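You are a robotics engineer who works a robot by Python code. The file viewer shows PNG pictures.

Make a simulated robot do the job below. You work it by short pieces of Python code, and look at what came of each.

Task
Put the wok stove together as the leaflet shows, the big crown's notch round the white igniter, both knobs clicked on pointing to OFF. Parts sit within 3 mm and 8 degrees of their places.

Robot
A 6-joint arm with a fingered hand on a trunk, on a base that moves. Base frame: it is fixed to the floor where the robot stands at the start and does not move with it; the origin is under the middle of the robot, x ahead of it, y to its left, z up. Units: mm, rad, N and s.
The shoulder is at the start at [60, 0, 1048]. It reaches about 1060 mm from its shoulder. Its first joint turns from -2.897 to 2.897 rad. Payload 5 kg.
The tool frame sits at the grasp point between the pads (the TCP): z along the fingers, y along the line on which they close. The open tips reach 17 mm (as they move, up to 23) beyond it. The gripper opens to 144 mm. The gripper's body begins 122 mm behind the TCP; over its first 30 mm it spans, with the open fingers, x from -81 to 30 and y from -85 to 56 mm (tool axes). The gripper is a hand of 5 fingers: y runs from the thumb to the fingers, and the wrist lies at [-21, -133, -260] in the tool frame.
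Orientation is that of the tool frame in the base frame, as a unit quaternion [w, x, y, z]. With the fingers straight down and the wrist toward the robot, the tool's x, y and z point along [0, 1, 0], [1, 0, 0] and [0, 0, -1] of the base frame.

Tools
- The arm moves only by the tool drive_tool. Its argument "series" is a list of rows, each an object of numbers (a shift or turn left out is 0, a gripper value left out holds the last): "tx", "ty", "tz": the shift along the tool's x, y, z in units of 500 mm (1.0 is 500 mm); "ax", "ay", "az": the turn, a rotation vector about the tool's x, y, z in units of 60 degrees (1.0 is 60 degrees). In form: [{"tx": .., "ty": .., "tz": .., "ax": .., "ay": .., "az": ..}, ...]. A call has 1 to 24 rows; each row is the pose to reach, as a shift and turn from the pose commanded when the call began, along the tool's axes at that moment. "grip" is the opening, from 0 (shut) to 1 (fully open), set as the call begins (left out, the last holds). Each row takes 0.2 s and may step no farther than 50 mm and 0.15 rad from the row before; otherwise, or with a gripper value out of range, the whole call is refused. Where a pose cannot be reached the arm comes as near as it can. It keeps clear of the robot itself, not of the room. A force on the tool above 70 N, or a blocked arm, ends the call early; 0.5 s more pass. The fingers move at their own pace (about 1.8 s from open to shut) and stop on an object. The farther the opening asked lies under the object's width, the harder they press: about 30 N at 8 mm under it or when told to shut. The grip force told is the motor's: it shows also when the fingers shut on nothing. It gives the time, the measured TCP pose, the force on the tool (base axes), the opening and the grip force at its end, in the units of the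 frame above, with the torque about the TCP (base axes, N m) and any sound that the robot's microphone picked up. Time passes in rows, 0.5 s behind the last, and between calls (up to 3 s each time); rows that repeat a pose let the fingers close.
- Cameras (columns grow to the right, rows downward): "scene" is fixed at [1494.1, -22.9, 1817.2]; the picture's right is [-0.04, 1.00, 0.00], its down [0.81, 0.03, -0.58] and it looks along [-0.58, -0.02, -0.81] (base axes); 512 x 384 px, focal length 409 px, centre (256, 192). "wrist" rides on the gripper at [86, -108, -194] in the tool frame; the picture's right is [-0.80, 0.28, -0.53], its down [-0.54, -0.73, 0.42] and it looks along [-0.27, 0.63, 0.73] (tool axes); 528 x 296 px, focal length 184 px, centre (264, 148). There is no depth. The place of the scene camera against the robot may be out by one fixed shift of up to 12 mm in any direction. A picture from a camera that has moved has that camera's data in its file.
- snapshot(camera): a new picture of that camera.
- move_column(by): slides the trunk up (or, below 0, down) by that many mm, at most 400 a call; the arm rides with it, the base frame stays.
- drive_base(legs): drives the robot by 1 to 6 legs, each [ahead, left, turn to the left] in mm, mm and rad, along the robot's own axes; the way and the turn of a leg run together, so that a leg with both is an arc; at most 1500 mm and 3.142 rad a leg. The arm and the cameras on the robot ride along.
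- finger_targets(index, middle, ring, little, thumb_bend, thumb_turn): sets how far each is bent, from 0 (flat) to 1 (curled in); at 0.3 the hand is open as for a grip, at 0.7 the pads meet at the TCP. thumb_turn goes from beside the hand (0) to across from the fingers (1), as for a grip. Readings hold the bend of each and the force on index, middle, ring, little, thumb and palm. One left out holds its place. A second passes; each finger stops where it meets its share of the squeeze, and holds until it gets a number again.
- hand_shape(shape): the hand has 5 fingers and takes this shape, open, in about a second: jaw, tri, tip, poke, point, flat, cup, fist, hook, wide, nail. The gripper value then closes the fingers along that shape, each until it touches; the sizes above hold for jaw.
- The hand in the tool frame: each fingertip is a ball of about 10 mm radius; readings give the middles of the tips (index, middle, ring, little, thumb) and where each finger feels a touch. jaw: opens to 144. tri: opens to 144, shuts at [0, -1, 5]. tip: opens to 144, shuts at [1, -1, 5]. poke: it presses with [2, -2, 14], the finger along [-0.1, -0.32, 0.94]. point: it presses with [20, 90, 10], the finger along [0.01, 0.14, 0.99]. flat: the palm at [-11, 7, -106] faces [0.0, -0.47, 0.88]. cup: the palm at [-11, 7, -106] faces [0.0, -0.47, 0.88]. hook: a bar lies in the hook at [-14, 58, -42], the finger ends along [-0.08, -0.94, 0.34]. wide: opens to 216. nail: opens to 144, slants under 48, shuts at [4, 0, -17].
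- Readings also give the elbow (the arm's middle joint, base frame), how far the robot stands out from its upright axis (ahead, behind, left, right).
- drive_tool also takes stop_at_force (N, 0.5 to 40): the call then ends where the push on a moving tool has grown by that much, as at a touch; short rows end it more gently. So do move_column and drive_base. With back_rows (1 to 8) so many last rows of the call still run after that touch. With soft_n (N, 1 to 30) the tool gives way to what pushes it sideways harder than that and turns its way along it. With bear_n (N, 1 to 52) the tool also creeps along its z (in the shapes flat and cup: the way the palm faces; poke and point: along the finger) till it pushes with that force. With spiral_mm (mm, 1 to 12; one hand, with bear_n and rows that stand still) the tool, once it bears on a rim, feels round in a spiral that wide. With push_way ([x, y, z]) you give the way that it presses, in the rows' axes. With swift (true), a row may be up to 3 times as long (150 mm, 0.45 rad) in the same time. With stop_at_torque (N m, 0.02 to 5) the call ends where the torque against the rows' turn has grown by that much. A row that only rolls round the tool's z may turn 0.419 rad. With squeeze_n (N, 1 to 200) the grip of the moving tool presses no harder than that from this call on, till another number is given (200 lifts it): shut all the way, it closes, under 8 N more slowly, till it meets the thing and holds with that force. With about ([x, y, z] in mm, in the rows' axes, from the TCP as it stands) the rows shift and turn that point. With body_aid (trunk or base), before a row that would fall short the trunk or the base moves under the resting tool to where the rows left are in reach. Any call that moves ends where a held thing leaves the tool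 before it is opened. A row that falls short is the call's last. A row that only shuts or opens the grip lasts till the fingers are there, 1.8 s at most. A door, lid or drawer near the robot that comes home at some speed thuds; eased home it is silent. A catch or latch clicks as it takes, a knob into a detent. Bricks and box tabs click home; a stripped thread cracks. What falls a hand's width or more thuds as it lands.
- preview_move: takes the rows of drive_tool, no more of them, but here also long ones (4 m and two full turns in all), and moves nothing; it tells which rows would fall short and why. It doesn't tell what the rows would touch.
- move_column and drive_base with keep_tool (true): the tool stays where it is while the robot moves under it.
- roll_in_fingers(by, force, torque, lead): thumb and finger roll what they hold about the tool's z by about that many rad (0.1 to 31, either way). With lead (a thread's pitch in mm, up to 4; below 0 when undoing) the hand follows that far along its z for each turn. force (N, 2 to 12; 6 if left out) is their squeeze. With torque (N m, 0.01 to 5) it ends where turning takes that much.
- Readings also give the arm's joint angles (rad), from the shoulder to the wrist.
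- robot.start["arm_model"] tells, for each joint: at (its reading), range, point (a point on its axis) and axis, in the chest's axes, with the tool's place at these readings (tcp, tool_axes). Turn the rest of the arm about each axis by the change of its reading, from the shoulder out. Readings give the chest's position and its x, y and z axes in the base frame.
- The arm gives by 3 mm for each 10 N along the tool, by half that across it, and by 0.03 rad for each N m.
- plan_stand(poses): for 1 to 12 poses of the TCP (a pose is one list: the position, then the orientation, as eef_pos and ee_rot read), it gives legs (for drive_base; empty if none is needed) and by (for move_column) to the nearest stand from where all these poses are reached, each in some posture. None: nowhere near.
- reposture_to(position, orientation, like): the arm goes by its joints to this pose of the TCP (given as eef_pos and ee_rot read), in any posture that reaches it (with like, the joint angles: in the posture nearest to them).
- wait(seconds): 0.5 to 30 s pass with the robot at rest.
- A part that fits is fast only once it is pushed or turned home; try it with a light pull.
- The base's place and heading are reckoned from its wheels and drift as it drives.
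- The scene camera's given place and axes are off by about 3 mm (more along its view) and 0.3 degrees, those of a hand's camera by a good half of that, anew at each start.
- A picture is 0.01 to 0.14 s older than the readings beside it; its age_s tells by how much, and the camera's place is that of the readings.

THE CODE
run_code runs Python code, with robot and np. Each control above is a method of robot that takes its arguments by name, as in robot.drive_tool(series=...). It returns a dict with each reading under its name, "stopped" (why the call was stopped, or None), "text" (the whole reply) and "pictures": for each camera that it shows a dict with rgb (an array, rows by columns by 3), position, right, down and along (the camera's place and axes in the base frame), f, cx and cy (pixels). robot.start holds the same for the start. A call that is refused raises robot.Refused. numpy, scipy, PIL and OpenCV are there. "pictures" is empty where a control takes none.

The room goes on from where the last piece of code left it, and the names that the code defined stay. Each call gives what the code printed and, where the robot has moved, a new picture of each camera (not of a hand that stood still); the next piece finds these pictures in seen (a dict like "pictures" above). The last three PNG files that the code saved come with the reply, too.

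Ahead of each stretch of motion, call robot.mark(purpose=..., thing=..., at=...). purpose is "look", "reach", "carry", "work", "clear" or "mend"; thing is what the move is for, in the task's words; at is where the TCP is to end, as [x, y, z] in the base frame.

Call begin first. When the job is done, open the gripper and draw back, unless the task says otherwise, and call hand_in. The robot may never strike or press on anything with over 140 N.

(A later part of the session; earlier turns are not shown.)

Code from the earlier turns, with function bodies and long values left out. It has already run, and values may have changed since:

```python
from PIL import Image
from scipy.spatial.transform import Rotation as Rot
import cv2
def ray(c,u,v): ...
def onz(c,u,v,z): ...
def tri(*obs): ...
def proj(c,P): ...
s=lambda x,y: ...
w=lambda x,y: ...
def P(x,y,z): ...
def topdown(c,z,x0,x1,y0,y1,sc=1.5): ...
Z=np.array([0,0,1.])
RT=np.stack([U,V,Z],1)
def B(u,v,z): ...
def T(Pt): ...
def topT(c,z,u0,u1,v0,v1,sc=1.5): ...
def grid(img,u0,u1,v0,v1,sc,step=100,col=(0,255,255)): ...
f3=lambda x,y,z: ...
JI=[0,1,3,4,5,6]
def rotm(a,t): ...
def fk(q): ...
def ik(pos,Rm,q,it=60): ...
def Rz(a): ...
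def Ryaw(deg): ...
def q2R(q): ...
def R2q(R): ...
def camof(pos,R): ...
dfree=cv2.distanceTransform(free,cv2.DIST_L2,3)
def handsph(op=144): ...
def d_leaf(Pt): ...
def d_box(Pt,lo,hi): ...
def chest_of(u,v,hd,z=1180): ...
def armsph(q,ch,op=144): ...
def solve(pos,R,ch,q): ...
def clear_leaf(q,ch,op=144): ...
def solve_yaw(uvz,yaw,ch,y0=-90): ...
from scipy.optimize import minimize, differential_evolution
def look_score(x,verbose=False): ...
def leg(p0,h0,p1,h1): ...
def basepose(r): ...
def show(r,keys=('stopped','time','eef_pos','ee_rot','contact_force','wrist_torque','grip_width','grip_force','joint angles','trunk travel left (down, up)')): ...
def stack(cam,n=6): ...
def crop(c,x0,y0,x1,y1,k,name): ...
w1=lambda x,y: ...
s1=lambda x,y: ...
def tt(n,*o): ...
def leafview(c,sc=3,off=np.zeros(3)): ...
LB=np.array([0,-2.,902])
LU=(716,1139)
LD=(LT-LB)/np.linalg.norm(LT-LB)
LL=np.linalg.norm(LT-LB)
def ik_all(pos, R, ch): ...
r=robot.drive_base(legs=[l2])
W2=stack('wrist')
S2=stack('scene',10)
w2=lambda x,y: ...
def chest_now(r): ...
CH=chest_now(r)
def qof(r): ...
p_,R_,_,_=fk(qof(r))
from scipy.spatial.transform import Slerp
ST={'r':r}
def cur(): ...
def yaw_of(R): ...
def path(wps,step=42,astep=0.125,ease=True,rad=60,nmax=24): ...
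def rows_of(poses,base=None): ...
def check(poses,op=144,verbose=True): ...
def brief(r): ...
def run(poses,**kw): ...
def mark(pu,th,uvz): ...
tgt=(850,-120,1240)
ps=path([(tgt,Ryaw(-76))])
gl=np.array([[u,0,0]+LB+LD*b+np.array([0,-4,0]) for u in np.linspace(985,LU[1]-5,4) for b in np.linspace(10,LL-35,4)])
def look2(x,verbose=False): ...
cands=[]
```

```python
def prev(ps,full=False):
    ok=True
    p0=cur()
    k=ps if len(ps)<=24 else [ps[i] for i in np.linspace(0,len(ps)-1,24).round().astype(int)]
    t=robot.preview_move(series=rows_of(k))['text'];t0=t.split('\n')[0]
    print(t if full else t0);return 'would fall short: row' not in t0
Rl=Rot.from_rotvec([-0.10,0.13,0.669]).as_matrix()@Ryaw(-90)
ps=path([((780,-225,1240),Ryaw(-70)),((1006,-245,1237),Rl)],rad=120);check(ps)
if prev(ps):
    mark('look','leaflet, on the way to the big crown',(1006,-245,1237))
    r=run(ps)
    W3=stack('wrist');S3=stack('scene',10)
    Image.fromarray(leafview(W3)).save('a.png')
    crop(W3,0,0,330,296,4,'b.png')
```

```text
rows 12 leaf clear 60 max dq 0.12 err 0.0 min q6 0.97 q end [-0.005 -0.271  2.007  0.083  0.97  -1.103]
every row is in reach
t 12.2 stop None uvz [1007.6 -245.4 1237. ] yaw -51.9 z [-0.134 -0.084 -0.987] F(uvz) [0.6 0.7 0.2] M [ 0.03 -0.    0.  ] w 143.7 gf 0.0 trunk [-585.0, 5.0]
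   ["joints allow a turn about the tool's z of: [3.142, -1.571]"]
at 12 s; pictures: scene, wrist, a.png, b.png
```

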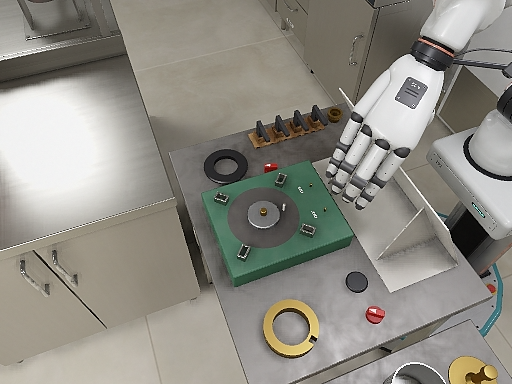

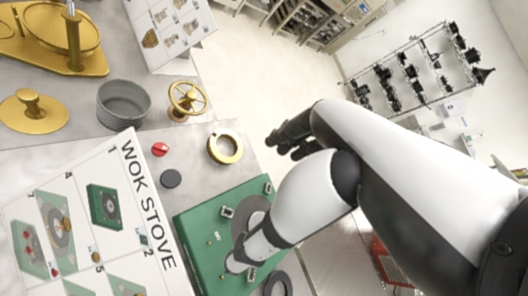

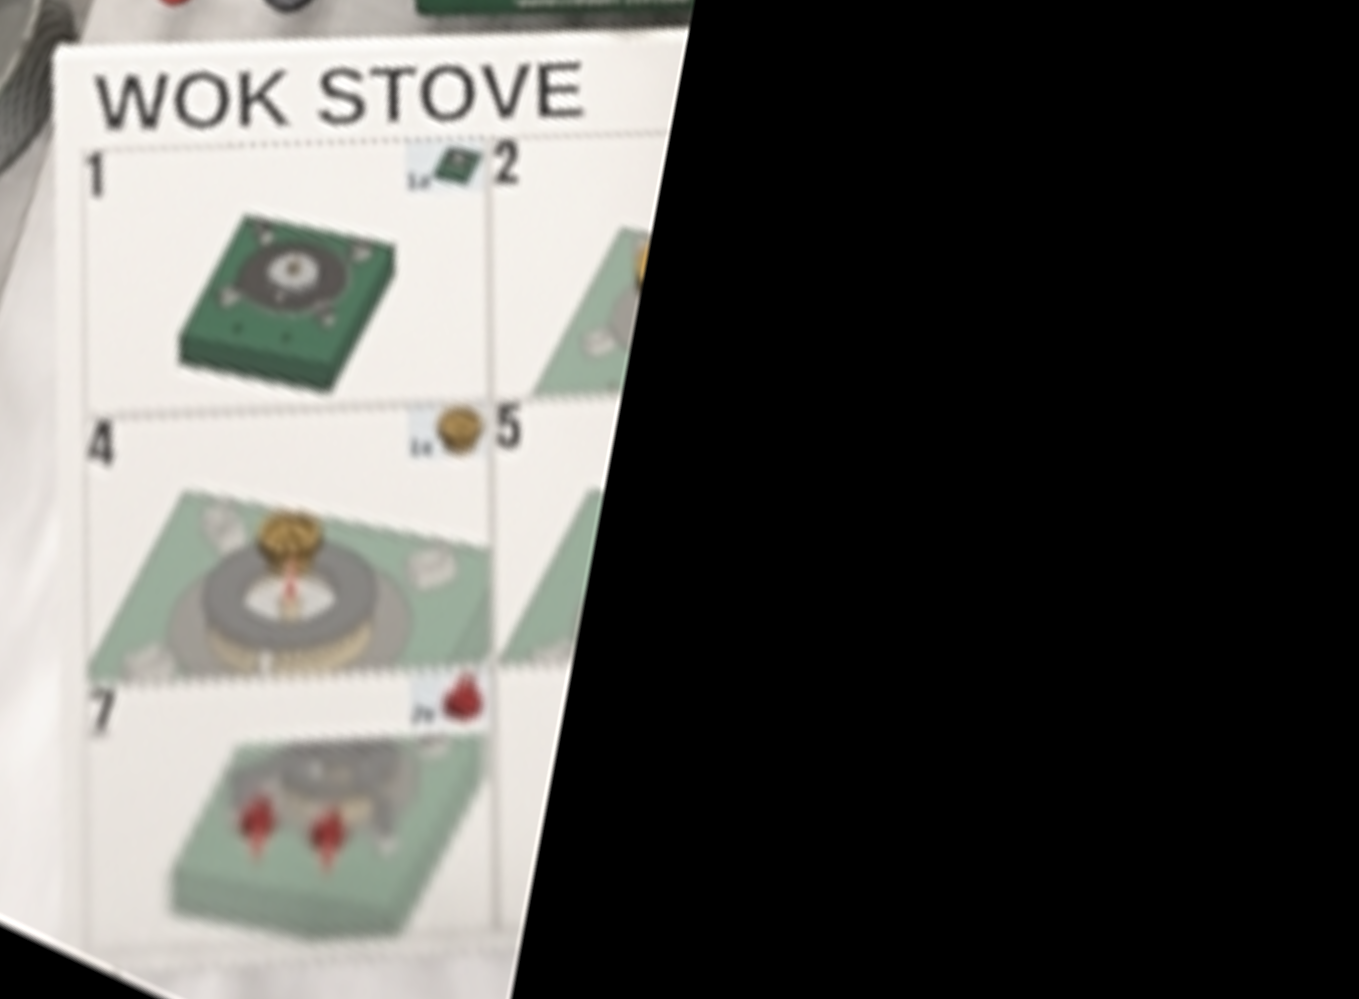

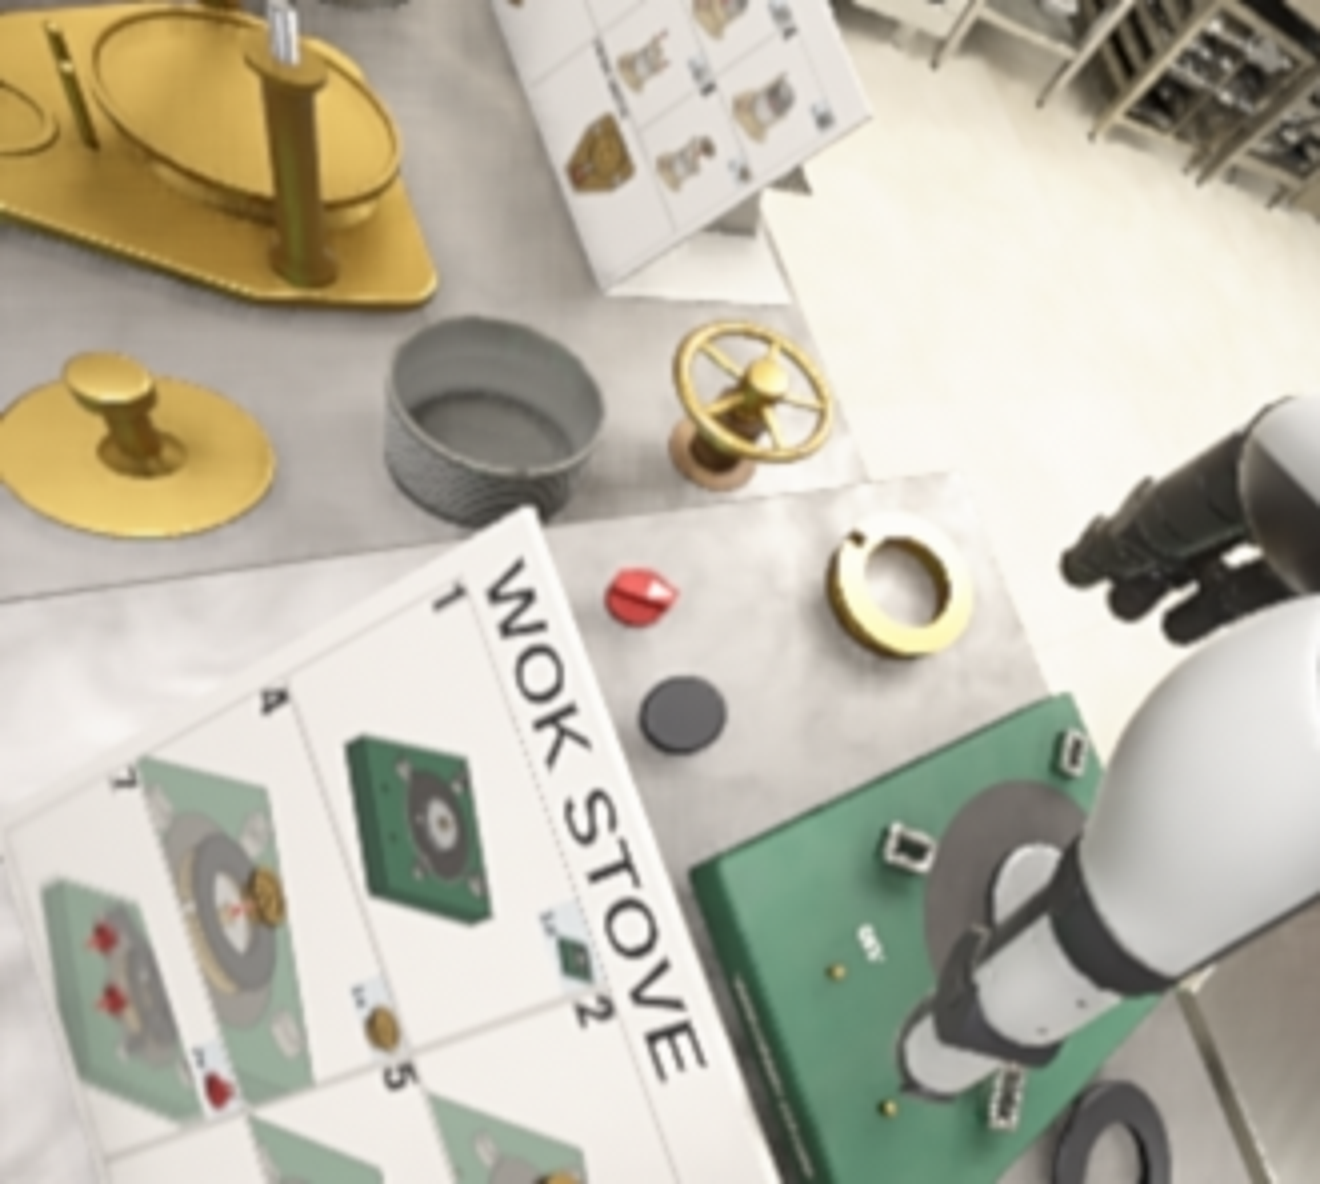

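```python
from scipy.optimize import least_squares
w3=lambda x,y:(W3,x/4,y/4)
SS=dict(S2)   # scene picture with no robot over the table
obs={
 'st_uv--':[('S',160+165/4,80+453/4),('W2',897/4,347/4)],
 'st+-':[('S',160+297/4,80+790/4),('W2',640/4,156/4),('W3',1066/4,693/4)],
 'st++':[('S',160+775/4,80+617/4),('W3',708/4,866/4)],
 'jet':[('S',160+413/4,80+520/4),('W2',700/4,301/4)],
 'sockB':[('S',160+591/4,80+595/4),('W2',509/4,284/4),('W3',911/4,847/4)],
 'sockC':[('S',160+337/4,80+684/4),('W2',665/4,190/4),('W3',1075/4,752/4)],
 'sockA':[('S',160+484/4,80+393/4),('W2',735/4,434/4)],
 'sockD':[('S',160+246/4,80+466/4),('W2',843/4,323/4)],
 'stem1':[('S',160+603/4,80+416/4),('W3',889/4,1108/4)],
 'stem2':[('S',160+660/4,80+515/4),('W3',837/4,971/4)],
 'cap':[('S',160+787/4,80+805/4),('W3',684/4,713/4)],
 'ring':[('S',160+263/4,80+342/4),('W2',929/4,520/4)],
 'small':[('S',190+1305/9,95+160/9),('W2',776/4,991/4)],
 'leafT1':[('S',160+720/4,80+35/4),('W2',755/4,550/4)],
 'leafT2':[('S',160+1156/4,80+602/4),('W3',530/4,507/4)],
 'tcorner':[('S',160+37/4,80+290/4),('W2',1072/4,500/4)],
 'crown':[('S',160+524/4,80+987/4),('W2',390/4,115/4),('W3',903/4,586/4)],
 'sup4tip':[('S',190+1224/9,95+252/9),('W2',760/4,820/4)],
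}
def camx(c,dp,dr):
    R=Rot.from_rotvec(dr).as_matrix();d=dict(c);d['position']=np.array(c['position'])+dp
    for k in('right','down','along'):d[k]=R@np.array(c[k])
    return d
names=list(obs)
def cams(x): return {'S':camx(SS,x[:3],x[3:6]),'W2':W2,'W3':W3}
x0=np.r_[np.zeros(6),np.concatenate([tri(*[(cams(np.zeros(6))[k],a,b) for k,a,b in obs[n]])[0] for n in names])]
def res(x):
    C=cams(x);e=[]
    for i,n in enumerate(names):
        for k,a,b in obs[n]: e+=list(proj(C[k],x[6+3*i:9+3*i])-[a,b])
    return np.r_[np.array(e)/0.4,x[2]/8,x[3:5]/0.005]
o=least_squares(res,x0,x_scale='jac',loss='soft_l1');print(o.x[:6],np.degrees(o.x[3:6]),np.sqrt(np.mean(o.fun**2))*0.4)
PT={n:o.x[6+3*i:9+3*i] for i,n in enumerate(names)}
for n in names:print(n,T(PT[n]).round(1))
SX0=o.x[:6].copy()
```

```text
[ 0.452  6.426 -3.335  0.004 -0.003  0.02 ] [ 0.251 -0.148  1.131] 0.27969439131030577
st_uv-- [ 758.4 -533.8  965.6]
st+- [1003.1 -526.6  965.8]
st++ [ 996.4 -225.   964.1]
jet [ 876.1 -410.5  994. ]
sockB [ 955.8 -330.2  987.2]
sockC [ 959.1 -488.6  987.6]
sockA [ 797.  -333.3  987.3]
sockD [ 799.6 -491.7  986.9]
stem1 [ 834.6 -266.4  979.5]
stem2 [ 914.6 -264.8  979.4]
cap [1087.6 -255.2  913.7]
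ring [ 647.7 -437.2  908.3]
small [574.7 -58.4 923.1]
leafT1 [ 717.5 -160.2 1163.1]
leafT2 [1134.6 -150.7 1166.4]
tcorner [ 537.  -577.   899.9]
crown [1135.3 -442.2  923.9]
sup4tip [ 639.9 -127.   963.8]
at 12 s; pictures: none, as the robot has not moved
```

```python
from scipy.ndimage import map_coordinates, gaussian_filter
_c=np.mean([PT[k] for k in('sockA','sockB','sockC','sockD')],0)
TH=np.radians(24.8)
U=np.array([np.cos(TH),np.sin(TH),0]);V=np.array([-np.sin(TH),np.cos(TH),0]);RT=np.stack([U,V,Z],1)
OO=_c-RT@np.array([874,-408,0.]);OO[2]=0
def B(u,v,z): return RT@np.array([u,v,z],float)+OO
def Bp(Pt): return np.asarray(Pt,float)@RT.T+OO
def T(Pt): return (np.asarray(Pt,float)-OO)@RT
def Tv(Pt): return np.asarray(Pt,float)@RT
def yaw_of(R):
    y=Tv(R[:,1]);return np.degrees(np.arctan2(y[1],y[0]))
def brief(r):
    R=q2R(r['ee_rot']);zt=Tv(R[:,2])
    print('t',r['time'],'stop',r['stopped'],'uvz',T(r['eef_pos']).round(1),'yaw',round(yaw_of(R),1),'z',zt.round(3),'F(uvz)',Tv(r['contact_force']).round(1),'M',Tv(r['wrist_torque']).round(2),'w',r['grip_width'],'gf',r['grip_force'],'trunk',r['trunk travel left (down, up)'])
    ex=[l for l in r['text'].split('\n') if not l.split(':')[0] in ('time','eef_pos','ee_rot','contact_force','wrist_torque','grip_width','grip_force','shape','bend','finger forces','fingertips','joint angles','elbow','trunk travel left (down, up)','robot x, y, heading','stands out','chest position','chest axes') and not l.startswith('joints allow')]
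    if ex:print('  ',ex)
for n in names:print(n,T(PT[n]).round(1))
def Sc(c): return camx(c,SX[:3],SX[3:])
SX=SX0.copy()
def topv(c,z,u0,u1,v0,v1,sc=4,step=20,g=True):
    us=u1-(np.arange(int((u1-u0)*sc)))/sc;vs=v1-(np.arange(int((v1-v0)*sc)))/sc
    X,Y=np.meshgrid(us,vs,indexing='ij')
    Pw=Bp(np.stack([X,Y,np.full_like(X,z)],-1))
    uv=proj(c,Pw); dd=(Pw-np.array(c['position']))@np.array(c['along']);uv[dd<10]=-100
    img=cv2.remap(np.asarray(c['rgb']),(uv[...,0]-0.5).astype(np.float32),(uv[...,1]-0.5).astype(np.float32),cv2.INTER_CUBIC)
    return grid(img,u0,u1,v0,v1,sc,step,(0,200,255)) if g else img
def save(name,*ims): Image.fromarray(np.hstack(ims)).save(name)
save('a.png',*[topv(c,924,1050,1210,-525,-365,4) for c in (Sc(SS),W2,W3)])
save('b.png',*[topv(c,966,740,1010,-540,-215,2.2) for c in (Sc(SS),W2,W3)])
```

```text
st_uv-- [ 751.8 -528.1  965.6]
st+- [ 996.5 -526.5  965.8]
st++ [ 996.7 -224.8  964.1]
jet [ 872.2 -407.6  994. ]
sockB [ 953.7 -329.   987.2]
sockC [ 953.4 -487.5  987.6]
sockA [ 794.9 -328.5  987.3]
sockD [ 793.9 -487.   986.9]
stem1 [ 834.  -262.5  979.5]
stem2 [ 914.  -262.7  979.4]
cap [1087.2 -257.1  913.7]
ring [ 643.3 -429.   908.3]
small [578.9 -48.6 923.1]
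leafT1 [ 719.3 -153.7 1163.1]
leafT2 [1136.5 -153.7 1166.4]
tcorner [ 529.5 -566.2  899.9]
crown [1130.7 -445.1  923.9]
sup4tip [ 642.5 -118.8  963.8]
at 12 s; pictures: a.png
```

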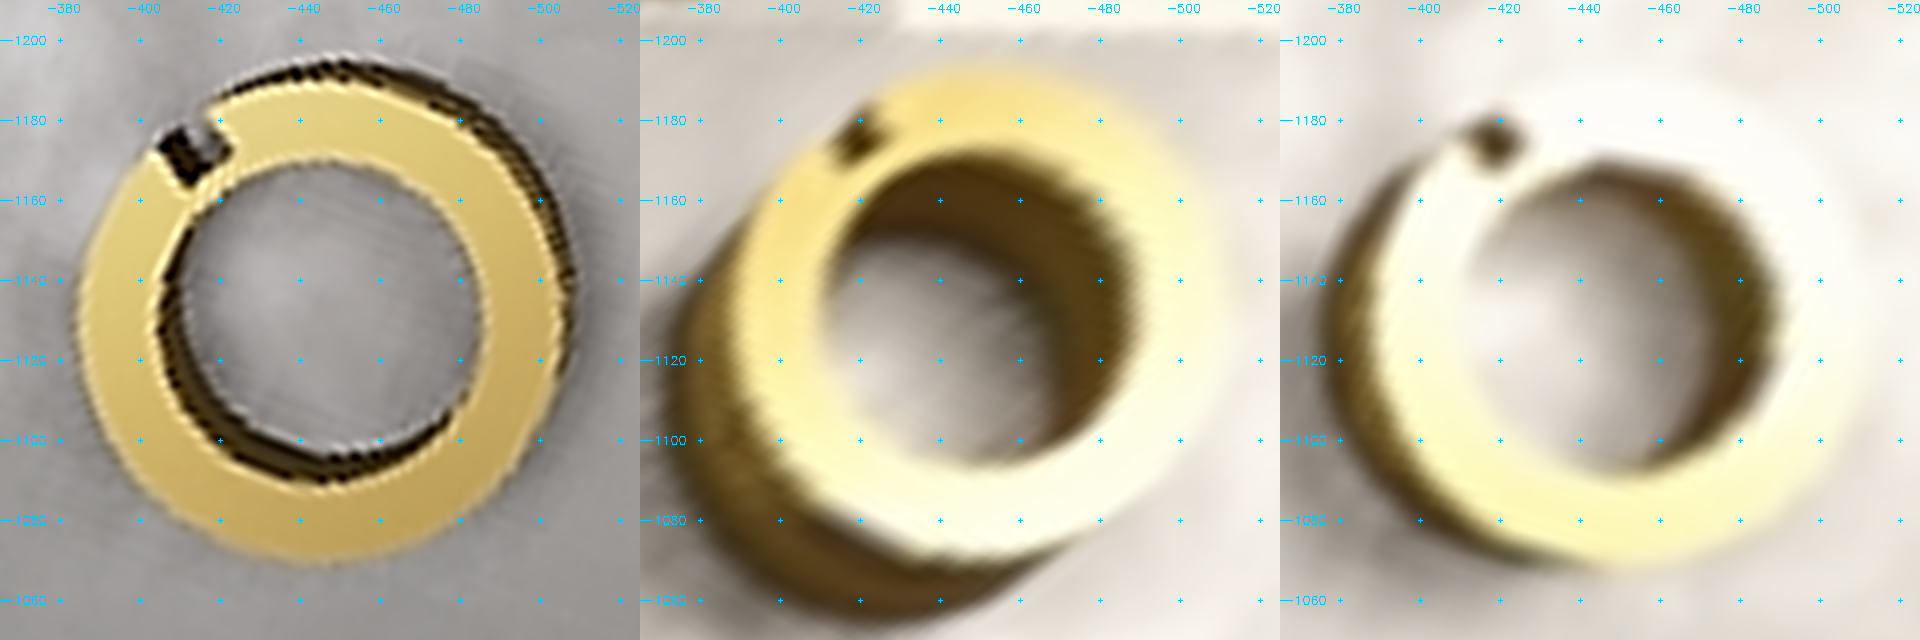

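```python
def circ(u,v,z,r,a0=0,a1=360,n=48):
    a=np.radians(np.linspace(a0,a1,n,endpoint=(a1-a0)%360!=0))
    return np.c_[u+r*np.cos(a),v+r*np.sin(a),np.full(n,z)],np.c_[-np.sin(a),np.cos(a),np.zeros(n)]
def line(p,q,n=20,m=0.08):
    p=np.array(p,float);q=np.array(q,float);t=np.linspace(m,1-m,n)[:,None]
    return p+(q-p)*t,np.tile((q-p)/np.linalg.norm(q-p),(n,1))
def img_of(c): return c['f32'] if 'f32' in c else np.asarray(c['rgb'],np.float32)
def find_edges(c,pts,tan,rng=2.0,thr=6,mk=None):
    uv=proj(c,Bp(pts));t=proj(c,Bp(pts+tan*0.5))-uv;t/=np.linalg.norm(t,axis=1)[:,None];n=np.c_[-t[:,1],t[:,0]]
    im=img_of(c);s_=np.arange(-rng-0.5,rng+0.51,0.125)
    prof=0
    for o in(-0.7,0,0.7):
        X=uv[:,None,:]+n[:,None,:]*s_[None,:,None]+t[:,None,:]*o-0.5
        prof=prof+np.stack([map_coordinates(im[...,k],[X[...,1],X[...,0]],order=3,mode='nearest') for k in range(3)],-1)/3
    g=np.linalg.norm(prof[:,8:]-prof[:,:-8],axis=-1)/np.sqrt(3);ss=s_[4:-4]
    k=g.argmax(1);ok=(k>0)&(k<len(ss)-1)&(g.max(1)>thr)&(uv[:,0]>3)&(uv[:,1]>3)&(uv[:,0]<im.shape[1]-3)&(uv[:,1]<im.shape[0]-3)
    if mk is not None:
        ii=np.clip(uv,0,[527,295]).astype(int);ok&=mk[ii[:,1],ii[:,0]]>4
    return uv+n*ss[k][:,None],n,ok
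def edgefit(x0,model,free,prior={},iters=(3,2,1.5),verbose=True):
    """x0 dict; model(x)-> list of (name,cam,(pts,tan),mask)"""
    x=dict(x0)
    for rng in iters:
        E=[find_edges(c,*cv,rng=rng,mk=mk) for nm,c,cv,mk in model(x)]
        def res(a,split=False):
            y=dict(x);y.update(zip(free,a));out=[]
            for (nm,c,cv,mk),(e,n,ok) in zip(model(y),E):
                out.append((((proj(c,Bp(cv[0]))-e)*n).sum(1))[ok])
            if split:return out
            return np.r_[np.concatenate(out)/0.3,[(y[k]-m)/s for k,(m,s) in prior.items()]]
        o=least_squares(res,[x[k] for k in free],loss='soft_l1',x_scale='jac');x.update(zip(free,o.x))
    if verbose:
        sd=np.sqrt(np.diag(np.linalg.pinv(o.jac.T@o.jac)))
        print('  '.join('%s=%.2f(%.2f)'%(k,x[k],s) for k,s in zip(free,sd)))
        print('  '.join('%s:%d %.2f/%.2f'%(m[0],len(e),np.mean(e) if len(e) else 0,np.std(e) if len(e) else 0) for m,e in zip(model(x),res(o.x,True))))
    return x
def overlay(c,curves,k=6,pad=12,box=None):
    uv=np.vstack([proj(c,Bp(cv[0])) for cv in curves]);H_,W_=c['rgb'].shape[:2]
    x0,y0=np.maximum(0,uv.min(0)-pad).astype(int);x1,y1=np.minimum([W_,H_],uv.max(0)+pad).astype(int)
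    if box:x0,y0,x1,y1=box
    im=np.array(Image.fromarray(np.asarray(c['rgb'])).crop((x0,y0,x1,y1)).resize(((x1-x0)*k,(y1-y0)*k),Image.BICUBIC))
    for a in uv: cv2.circle(im,(int((a[0]-x0)*k),int((a[1]-y0)*k)),1,(255,0,255),-1)
    return im
def save(name,*ims):
    h=max(i.shape[0] for i in ims);Image.fromarray(np.hstack([np.pad(i,((0,h-i.shape[0]),(0,4),(0,0))) for i in ims])).save(name)
crop(SS,195,155,360,290,9,'b.png')
save('a.png',*[topv(c,966,740,1010,-540,-215,2) for c in (Sc(SS),W2)])
```

```text
at 12 s; pictures: b.png, a.png
```

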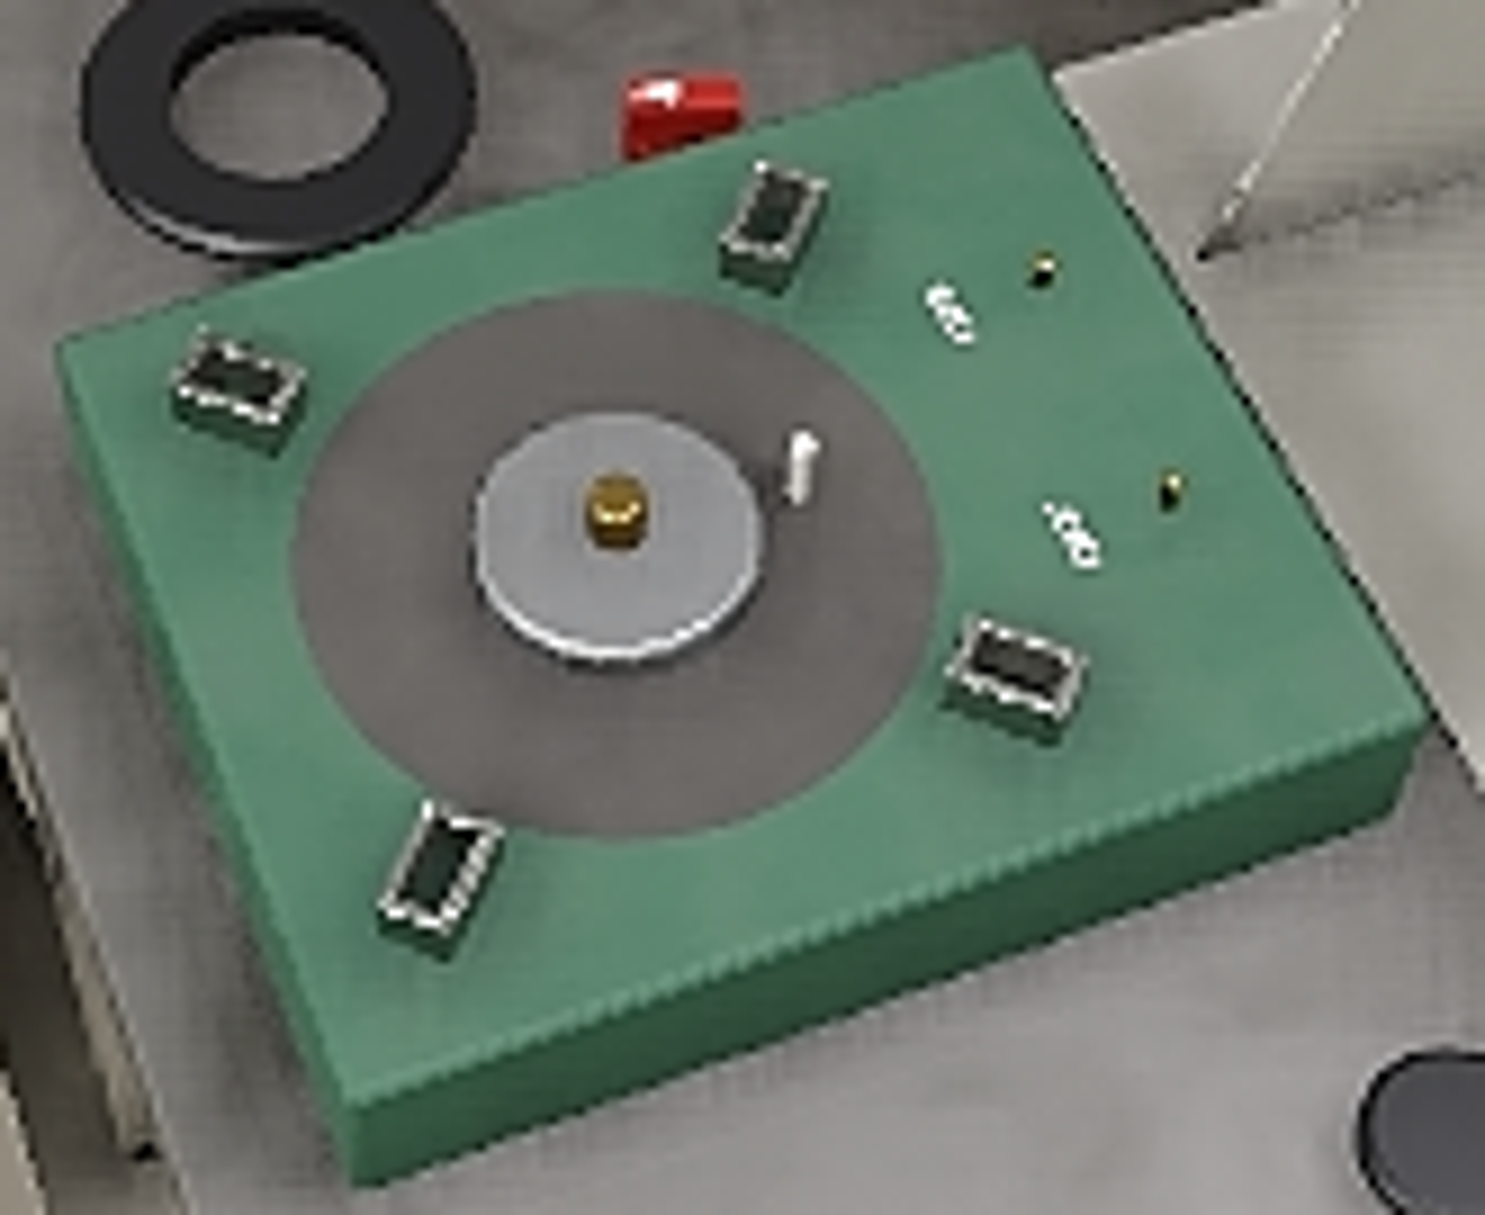

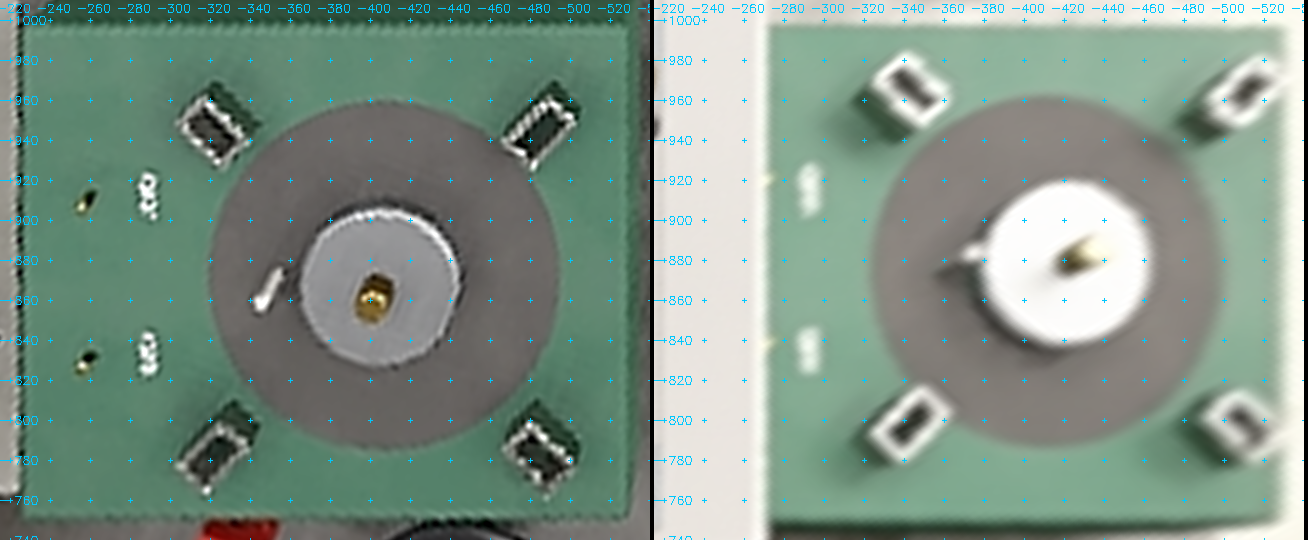

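```python
def Wc(c,x=None):
    x=x or X
    Rc=np.stack([c['right'],c['down'],c['along']],1)
    return camx(c,Rc@np.array([x['wx'],x['wy'],x['wz']]),Rc@np.radians([x['wa'],x['wb'],x['wc']]))
def Sc(c,x=None):
    x=x or X
    return camx(c,np.array([x['sx'],x['sy'],x['sz']]),np.radians([x['sa'],x['sb'],x['sc']]))
X=dict(wx=0,wy=0,wz=0,wa=0,wb=0,wc=0,sx=SX[0],sy=SX[1],sz=SX[2],sa=np.degrees(SX[3]),sb=np.degrees(SX[4]),sc=np.degrees(SX[5]),
 bu=874,bv=-408,bz=968,bth=0,hw=123,vb=-120,vf=183,rd=87.5,hz=978,hr=39.5,
 cu=1131,cv=-446,cz=926,cro=60,cri=41,ru=644,rv=-429,rz=911,rro=59,rri=33,pu=1087,pv=-256,pz=912,pr=26,tz=900,tu0=528,tu1=1228,tv0=-568,tv1=25)
def sp(x,a,b,z): 
    t=np.radians(x['bth']);return np.array([x['bu']+a*np.cos(t)-b*np.sin(t),x['bv']+a*np.sin(t)+b*np.cos(t),z])
def away(c,u,v):
    d=T(c['position']);return np.degrees(np.arctan2(v-d[1],u-d[0]))
def m_all(x):
    S=Sc(SS,x);A=Wc(W2,x);C=Wc(W3,x);L=[];bz=x['bz'];hw=x['hw']
    e_um=line(sp(x,-hw,x['vb'],bz),sp(x,-hw,x['vf'],bz));e_vf=line(sp(x,-hw,x['vf'],bz),sp(x,hw,x['vf'],bz))
    e_up=line(sp(x,hw,x['vb'],bz),sp(x,hw,x['vf'],bz));e_vb=line(sp(x,-hw,x['vb'],bz),sp(x,hw,x['vb'],bz))
    cut=lambda cv,a,b:(cv[0][a:b],cv[1][a:b])
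    L+=[('Sum',S,e_um,None),('Svf',S,e_vf,None),('Sup',S,e_up,None),('Svb',S,e_vb,None),('Sdisc',S,circ(x['bu'],x['bv'],bz,x['rd']),None),('Shub',S,circ(x['bu'],x['bv'],x['hz'],x['hr'],90,240,20),None)]
    L+=[('Aum',A,cut(e_um,0,16),dfree),('Aup',A,cut(e_up,0,16),dfree),('Avb',A,e_vb,dfree),('Adisc',A,circ(x['bu'],x['bv'],bz,x['rd']),dfree),('Ahub',A,circ(x['bu'],x['bv'],x['hz'],x['hr'],n=30),dfree)]
    L+=[('Cup',C,e_up,dfree),('Cvf',C,e_vf,dfree),('Cdisc',C,circ(x['bu'],x['bv'],bz,x['rd']),dfree)]
    for nm,c,mk in(('S',S,None),('A',A,dfree),('C',C,dfree)):
        a=away(c,x['cu'],x['cv'])
        L+=[(nm+'cro',c,circ(x['cu'],x['cv'],x['cz'],x['cro'],55,385,36),mk),(nm+'cri',c,circ(x['cu'],x['cv'],x['cz'],x['cri'],n=30),mk)]
    for nm,c,mk in(('S',S,None),('A',A,dfree)):
        a=away(c,x['ru'],x['rv'])
        L+=[(nm+'rro',c,circ(x['ru'],x['rv'],x['rz'],x['rro'],a-95,a+95,24),mk),(nm+'rri',c,circ(x['ru'],x['rv'],x['rz'],x['rri'],a+85,a+275,14),mk)]
    for nm,c,mk in(('S',S,None),('C',C,dfree)):
        a=away(c,x['pu'],x['pv']);L+=[(nm+'cap',c,circ(x['pu'],x['pv'],x['pz'],x['pr'],a-95,a+95,14),mk)]
    return L
pri={k:(0,1.5) for k in('wx','wy','wz')};pri.update({k:(0,0.15) for k in('wa','wb','wc')});pri.update(sa=(0,.3),sb=(0,.3),sz=(0,8))
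fr=[k for k in X if k[0]!='t']
X=edgefit(X,m_all,fr,pri)
M=m_all(X)
save('a.png',overlay(M[0][1],[m[2] for m in M if m[0][0]=='S'],5))
save('b.png',overlay(Wc(W2),[m[2] for m in M if m[0][0]=='A'],7))
```

```text
wx=0.25(1.46)  wy=-0.48(1.31)  wz=0.04(1.50)  wa=0.01(0.12)  wb=0.23(0.10)  wc=0.05(0.10)  sx=16.89(4.12)  sy=3.12(4.59)  sz=-7.48(3.19)  sa=-0.04(0.15)  sb=0.56(0.17)  sc=1.07(0.17)  bu=873.11(1.70)  bv=-415.31(2.84)  bz=963.81(1.95)  bth=-0.28(0.18)  hw=125.42(0.46)  vb=-121.16(0.54)  vf=185.02(0.80)  rd=88.52(0.35)  hz=975.20(1.93)  hr=39.45(0.24)  cu=1131.19(1.72)  cv=-454.07(3.13)  cz=922.63(2.12)  cro=60.82(0.25)  cri=40.25(0.20)  ru=638.37(2.11)  rv=-435.69(2.94)  rz=904.72(2.11)  rro=63.39(0.37)  rri=33.71(0.37)  pu=1087.22(1.28)  pv=-262.82(2.36)  pz=905.26(2.41)  pr=25.66(0.30)
Sum:20 -0.31/0.36  Svf:20 -0.01/0.11  Sup:20 -0.04/0.25  Svb:19 -0.08/0.16  Sdisc:48 -0.09/0.43  Shub:20 0.14/0.15  Aum:13 0.21/0.39  Aup:16 0.42/0.06  Avb:18 0.16/0.15  Adisc:46 -0.10/0.19  Ahub:30 -0.16/0.22  Cup:20 -0.66/0.16  Cvf:14 0.00/0.16  Cdisc:18 0.57/0.59  Scro:36 0.20/0.15  Scri:30 -0.23/0.14  Acro:34 -0.15/0.33  Acri:30 0.25/0.24  Ccro:26 -0.44/0.19  Ccri:27 0.24/0.20  Srro:24 -0.02/0.12  Srri:14 -0.01/0.24  Arro:24 0.02/0.11  Arri:14 0.06/0.29  Scap:14 -0.02/0.08  Ccap:14 0.02/0.08
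at 12 s; pictures: a.png, b.png
```

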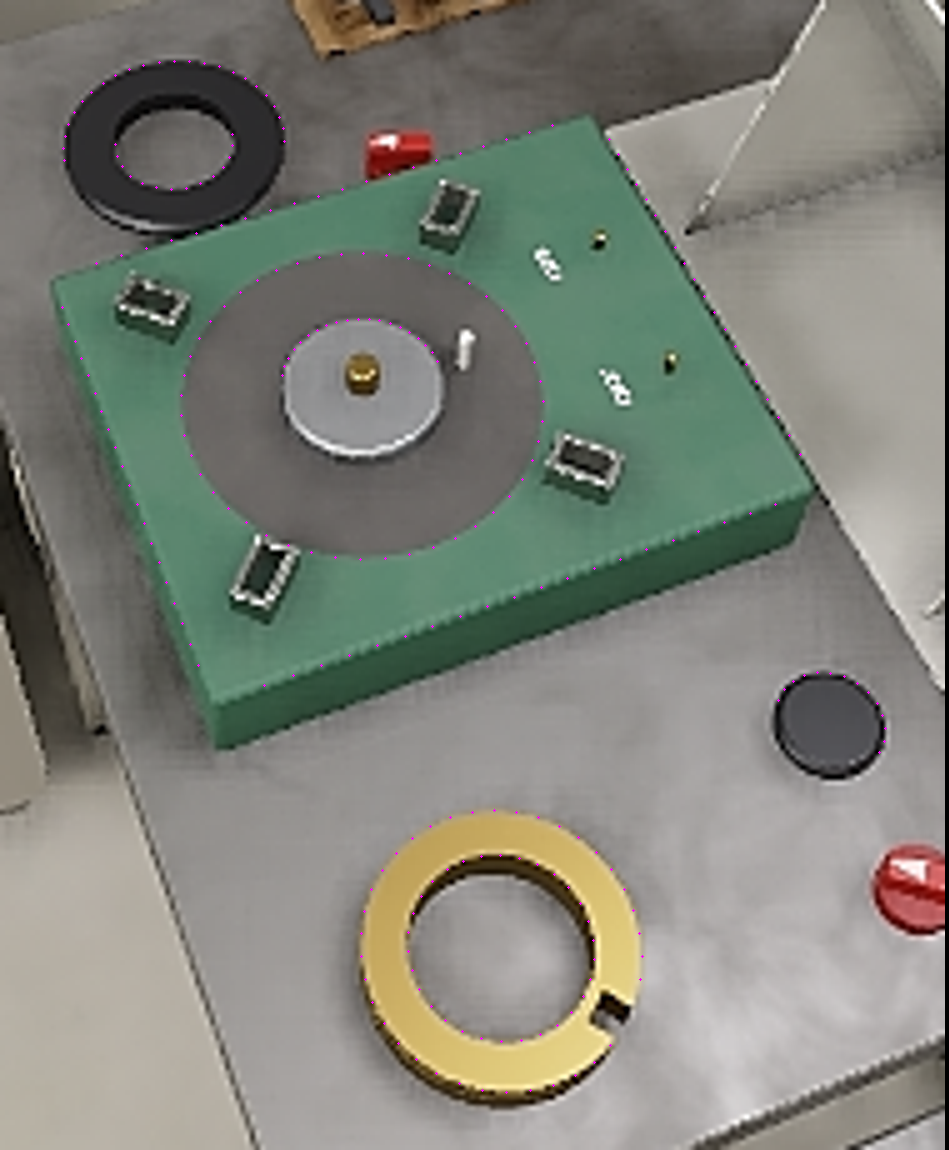

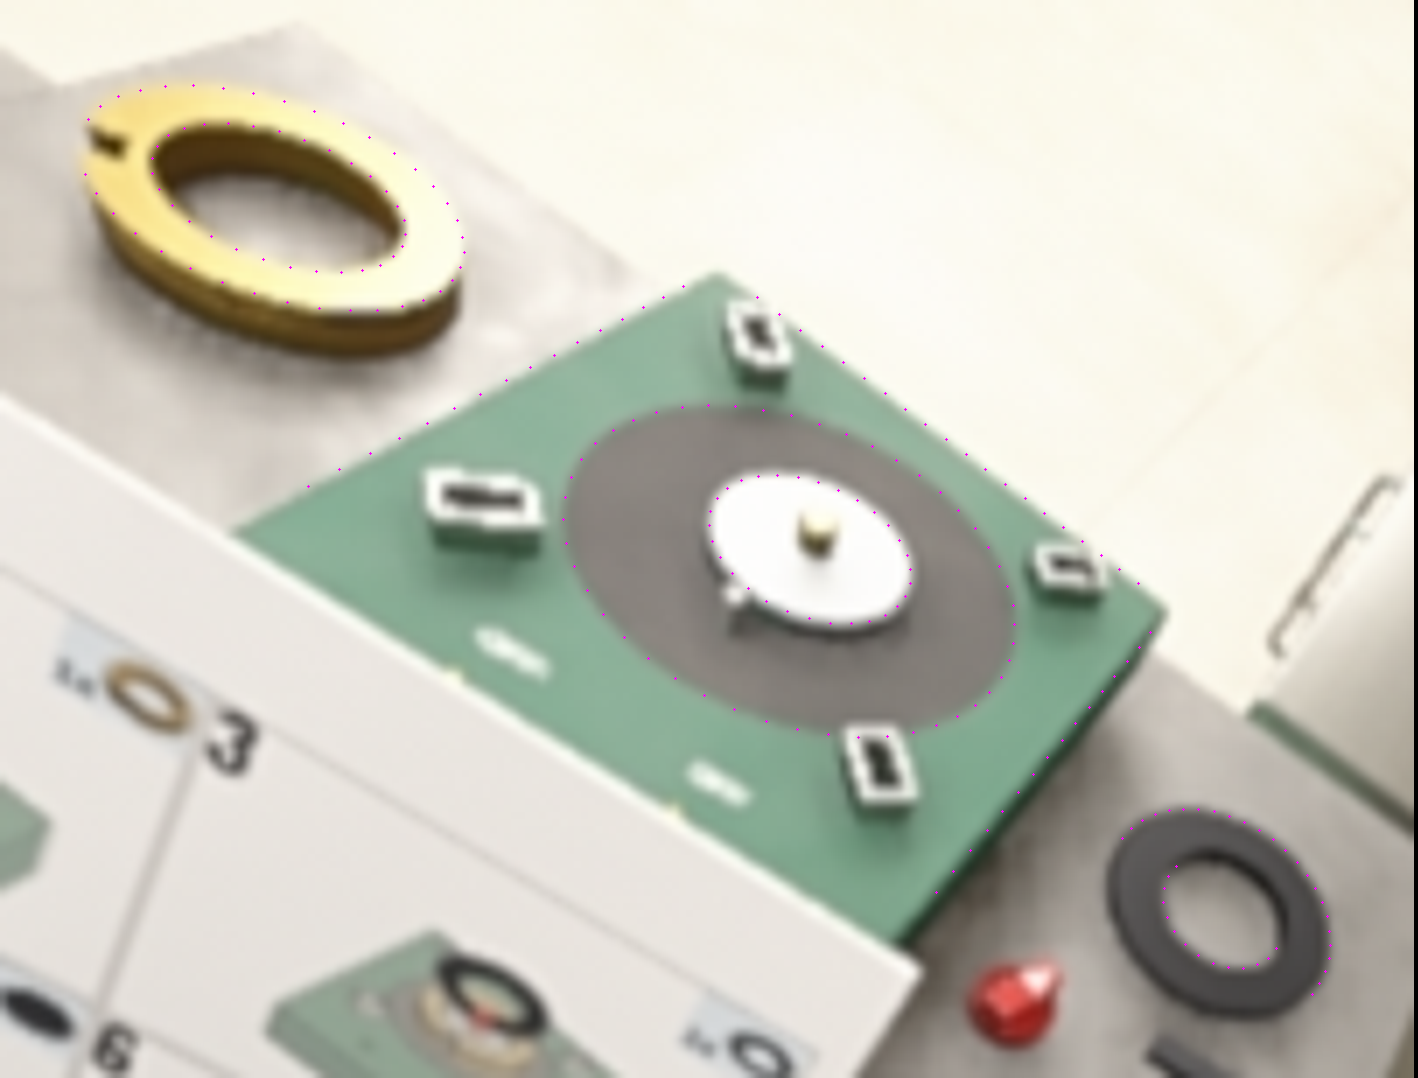

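```python
LB=np.array([0,-5.,900]);LT=np.array([0,-157.,1164]);LU=(716,1139)
LD=(LT-LB)/np.linalg.norm(LT-LB);LL=np.linalg.norm(LT-LB);LN=np.array([0,LD[2],-LD[1]])
tgt=(1131,-450,985)
ps=path([((1110,-420,1080),Ryaw(-51)),(tgt,Ryaw(-51))]);check(ps)
if prev(ps):
    mark('reach','big crown',(1131,-450,920))
    r=robot.hand_shape(shape='tri');ST['r']=r;print(r['fingertips'],r['bend'])
    ps=path([((1110,-420,1080),Ryaw(-51)),(tgt,Ryaw(-51))])
    r=run(ps)
    W4=stack('wrist');S4=stack('scene',6)
    crop(W4,0,0,400,296,4,'a.png');crop(S4,230,130,512,384,5,'b.png')
```

```text
rows 10 leaf clear 58 max dq 0.11 err 0.0 min q6 0.57 q end [-0.145  0.598  1.579  0.556  0.569 -1.22 ]
every row is in reach
[[12.2, 81.0, 5.2], [-13.6, 82.0, 5.9], [-36.0, -11.5, -71.4], [-51.8, -12.8, -80.3], [0.1, -82.5, 3.2]] [0.31, 0.3, 0.92, 0.93, 0.31, 0.97]
t 15.8 stop None uvz [1132.5 -448.9  987.3] yaw -50.9 z [-0.004 -0.    -1.   ] F(uvz) [ 0.8  0.2 -0.4] M [ 0.01 -0.    0.01] w 142.4 gf 0.1 trunk [-585.0, 5.0]
at 16 s; pictures: scene, wrist, a.png, b.png
```

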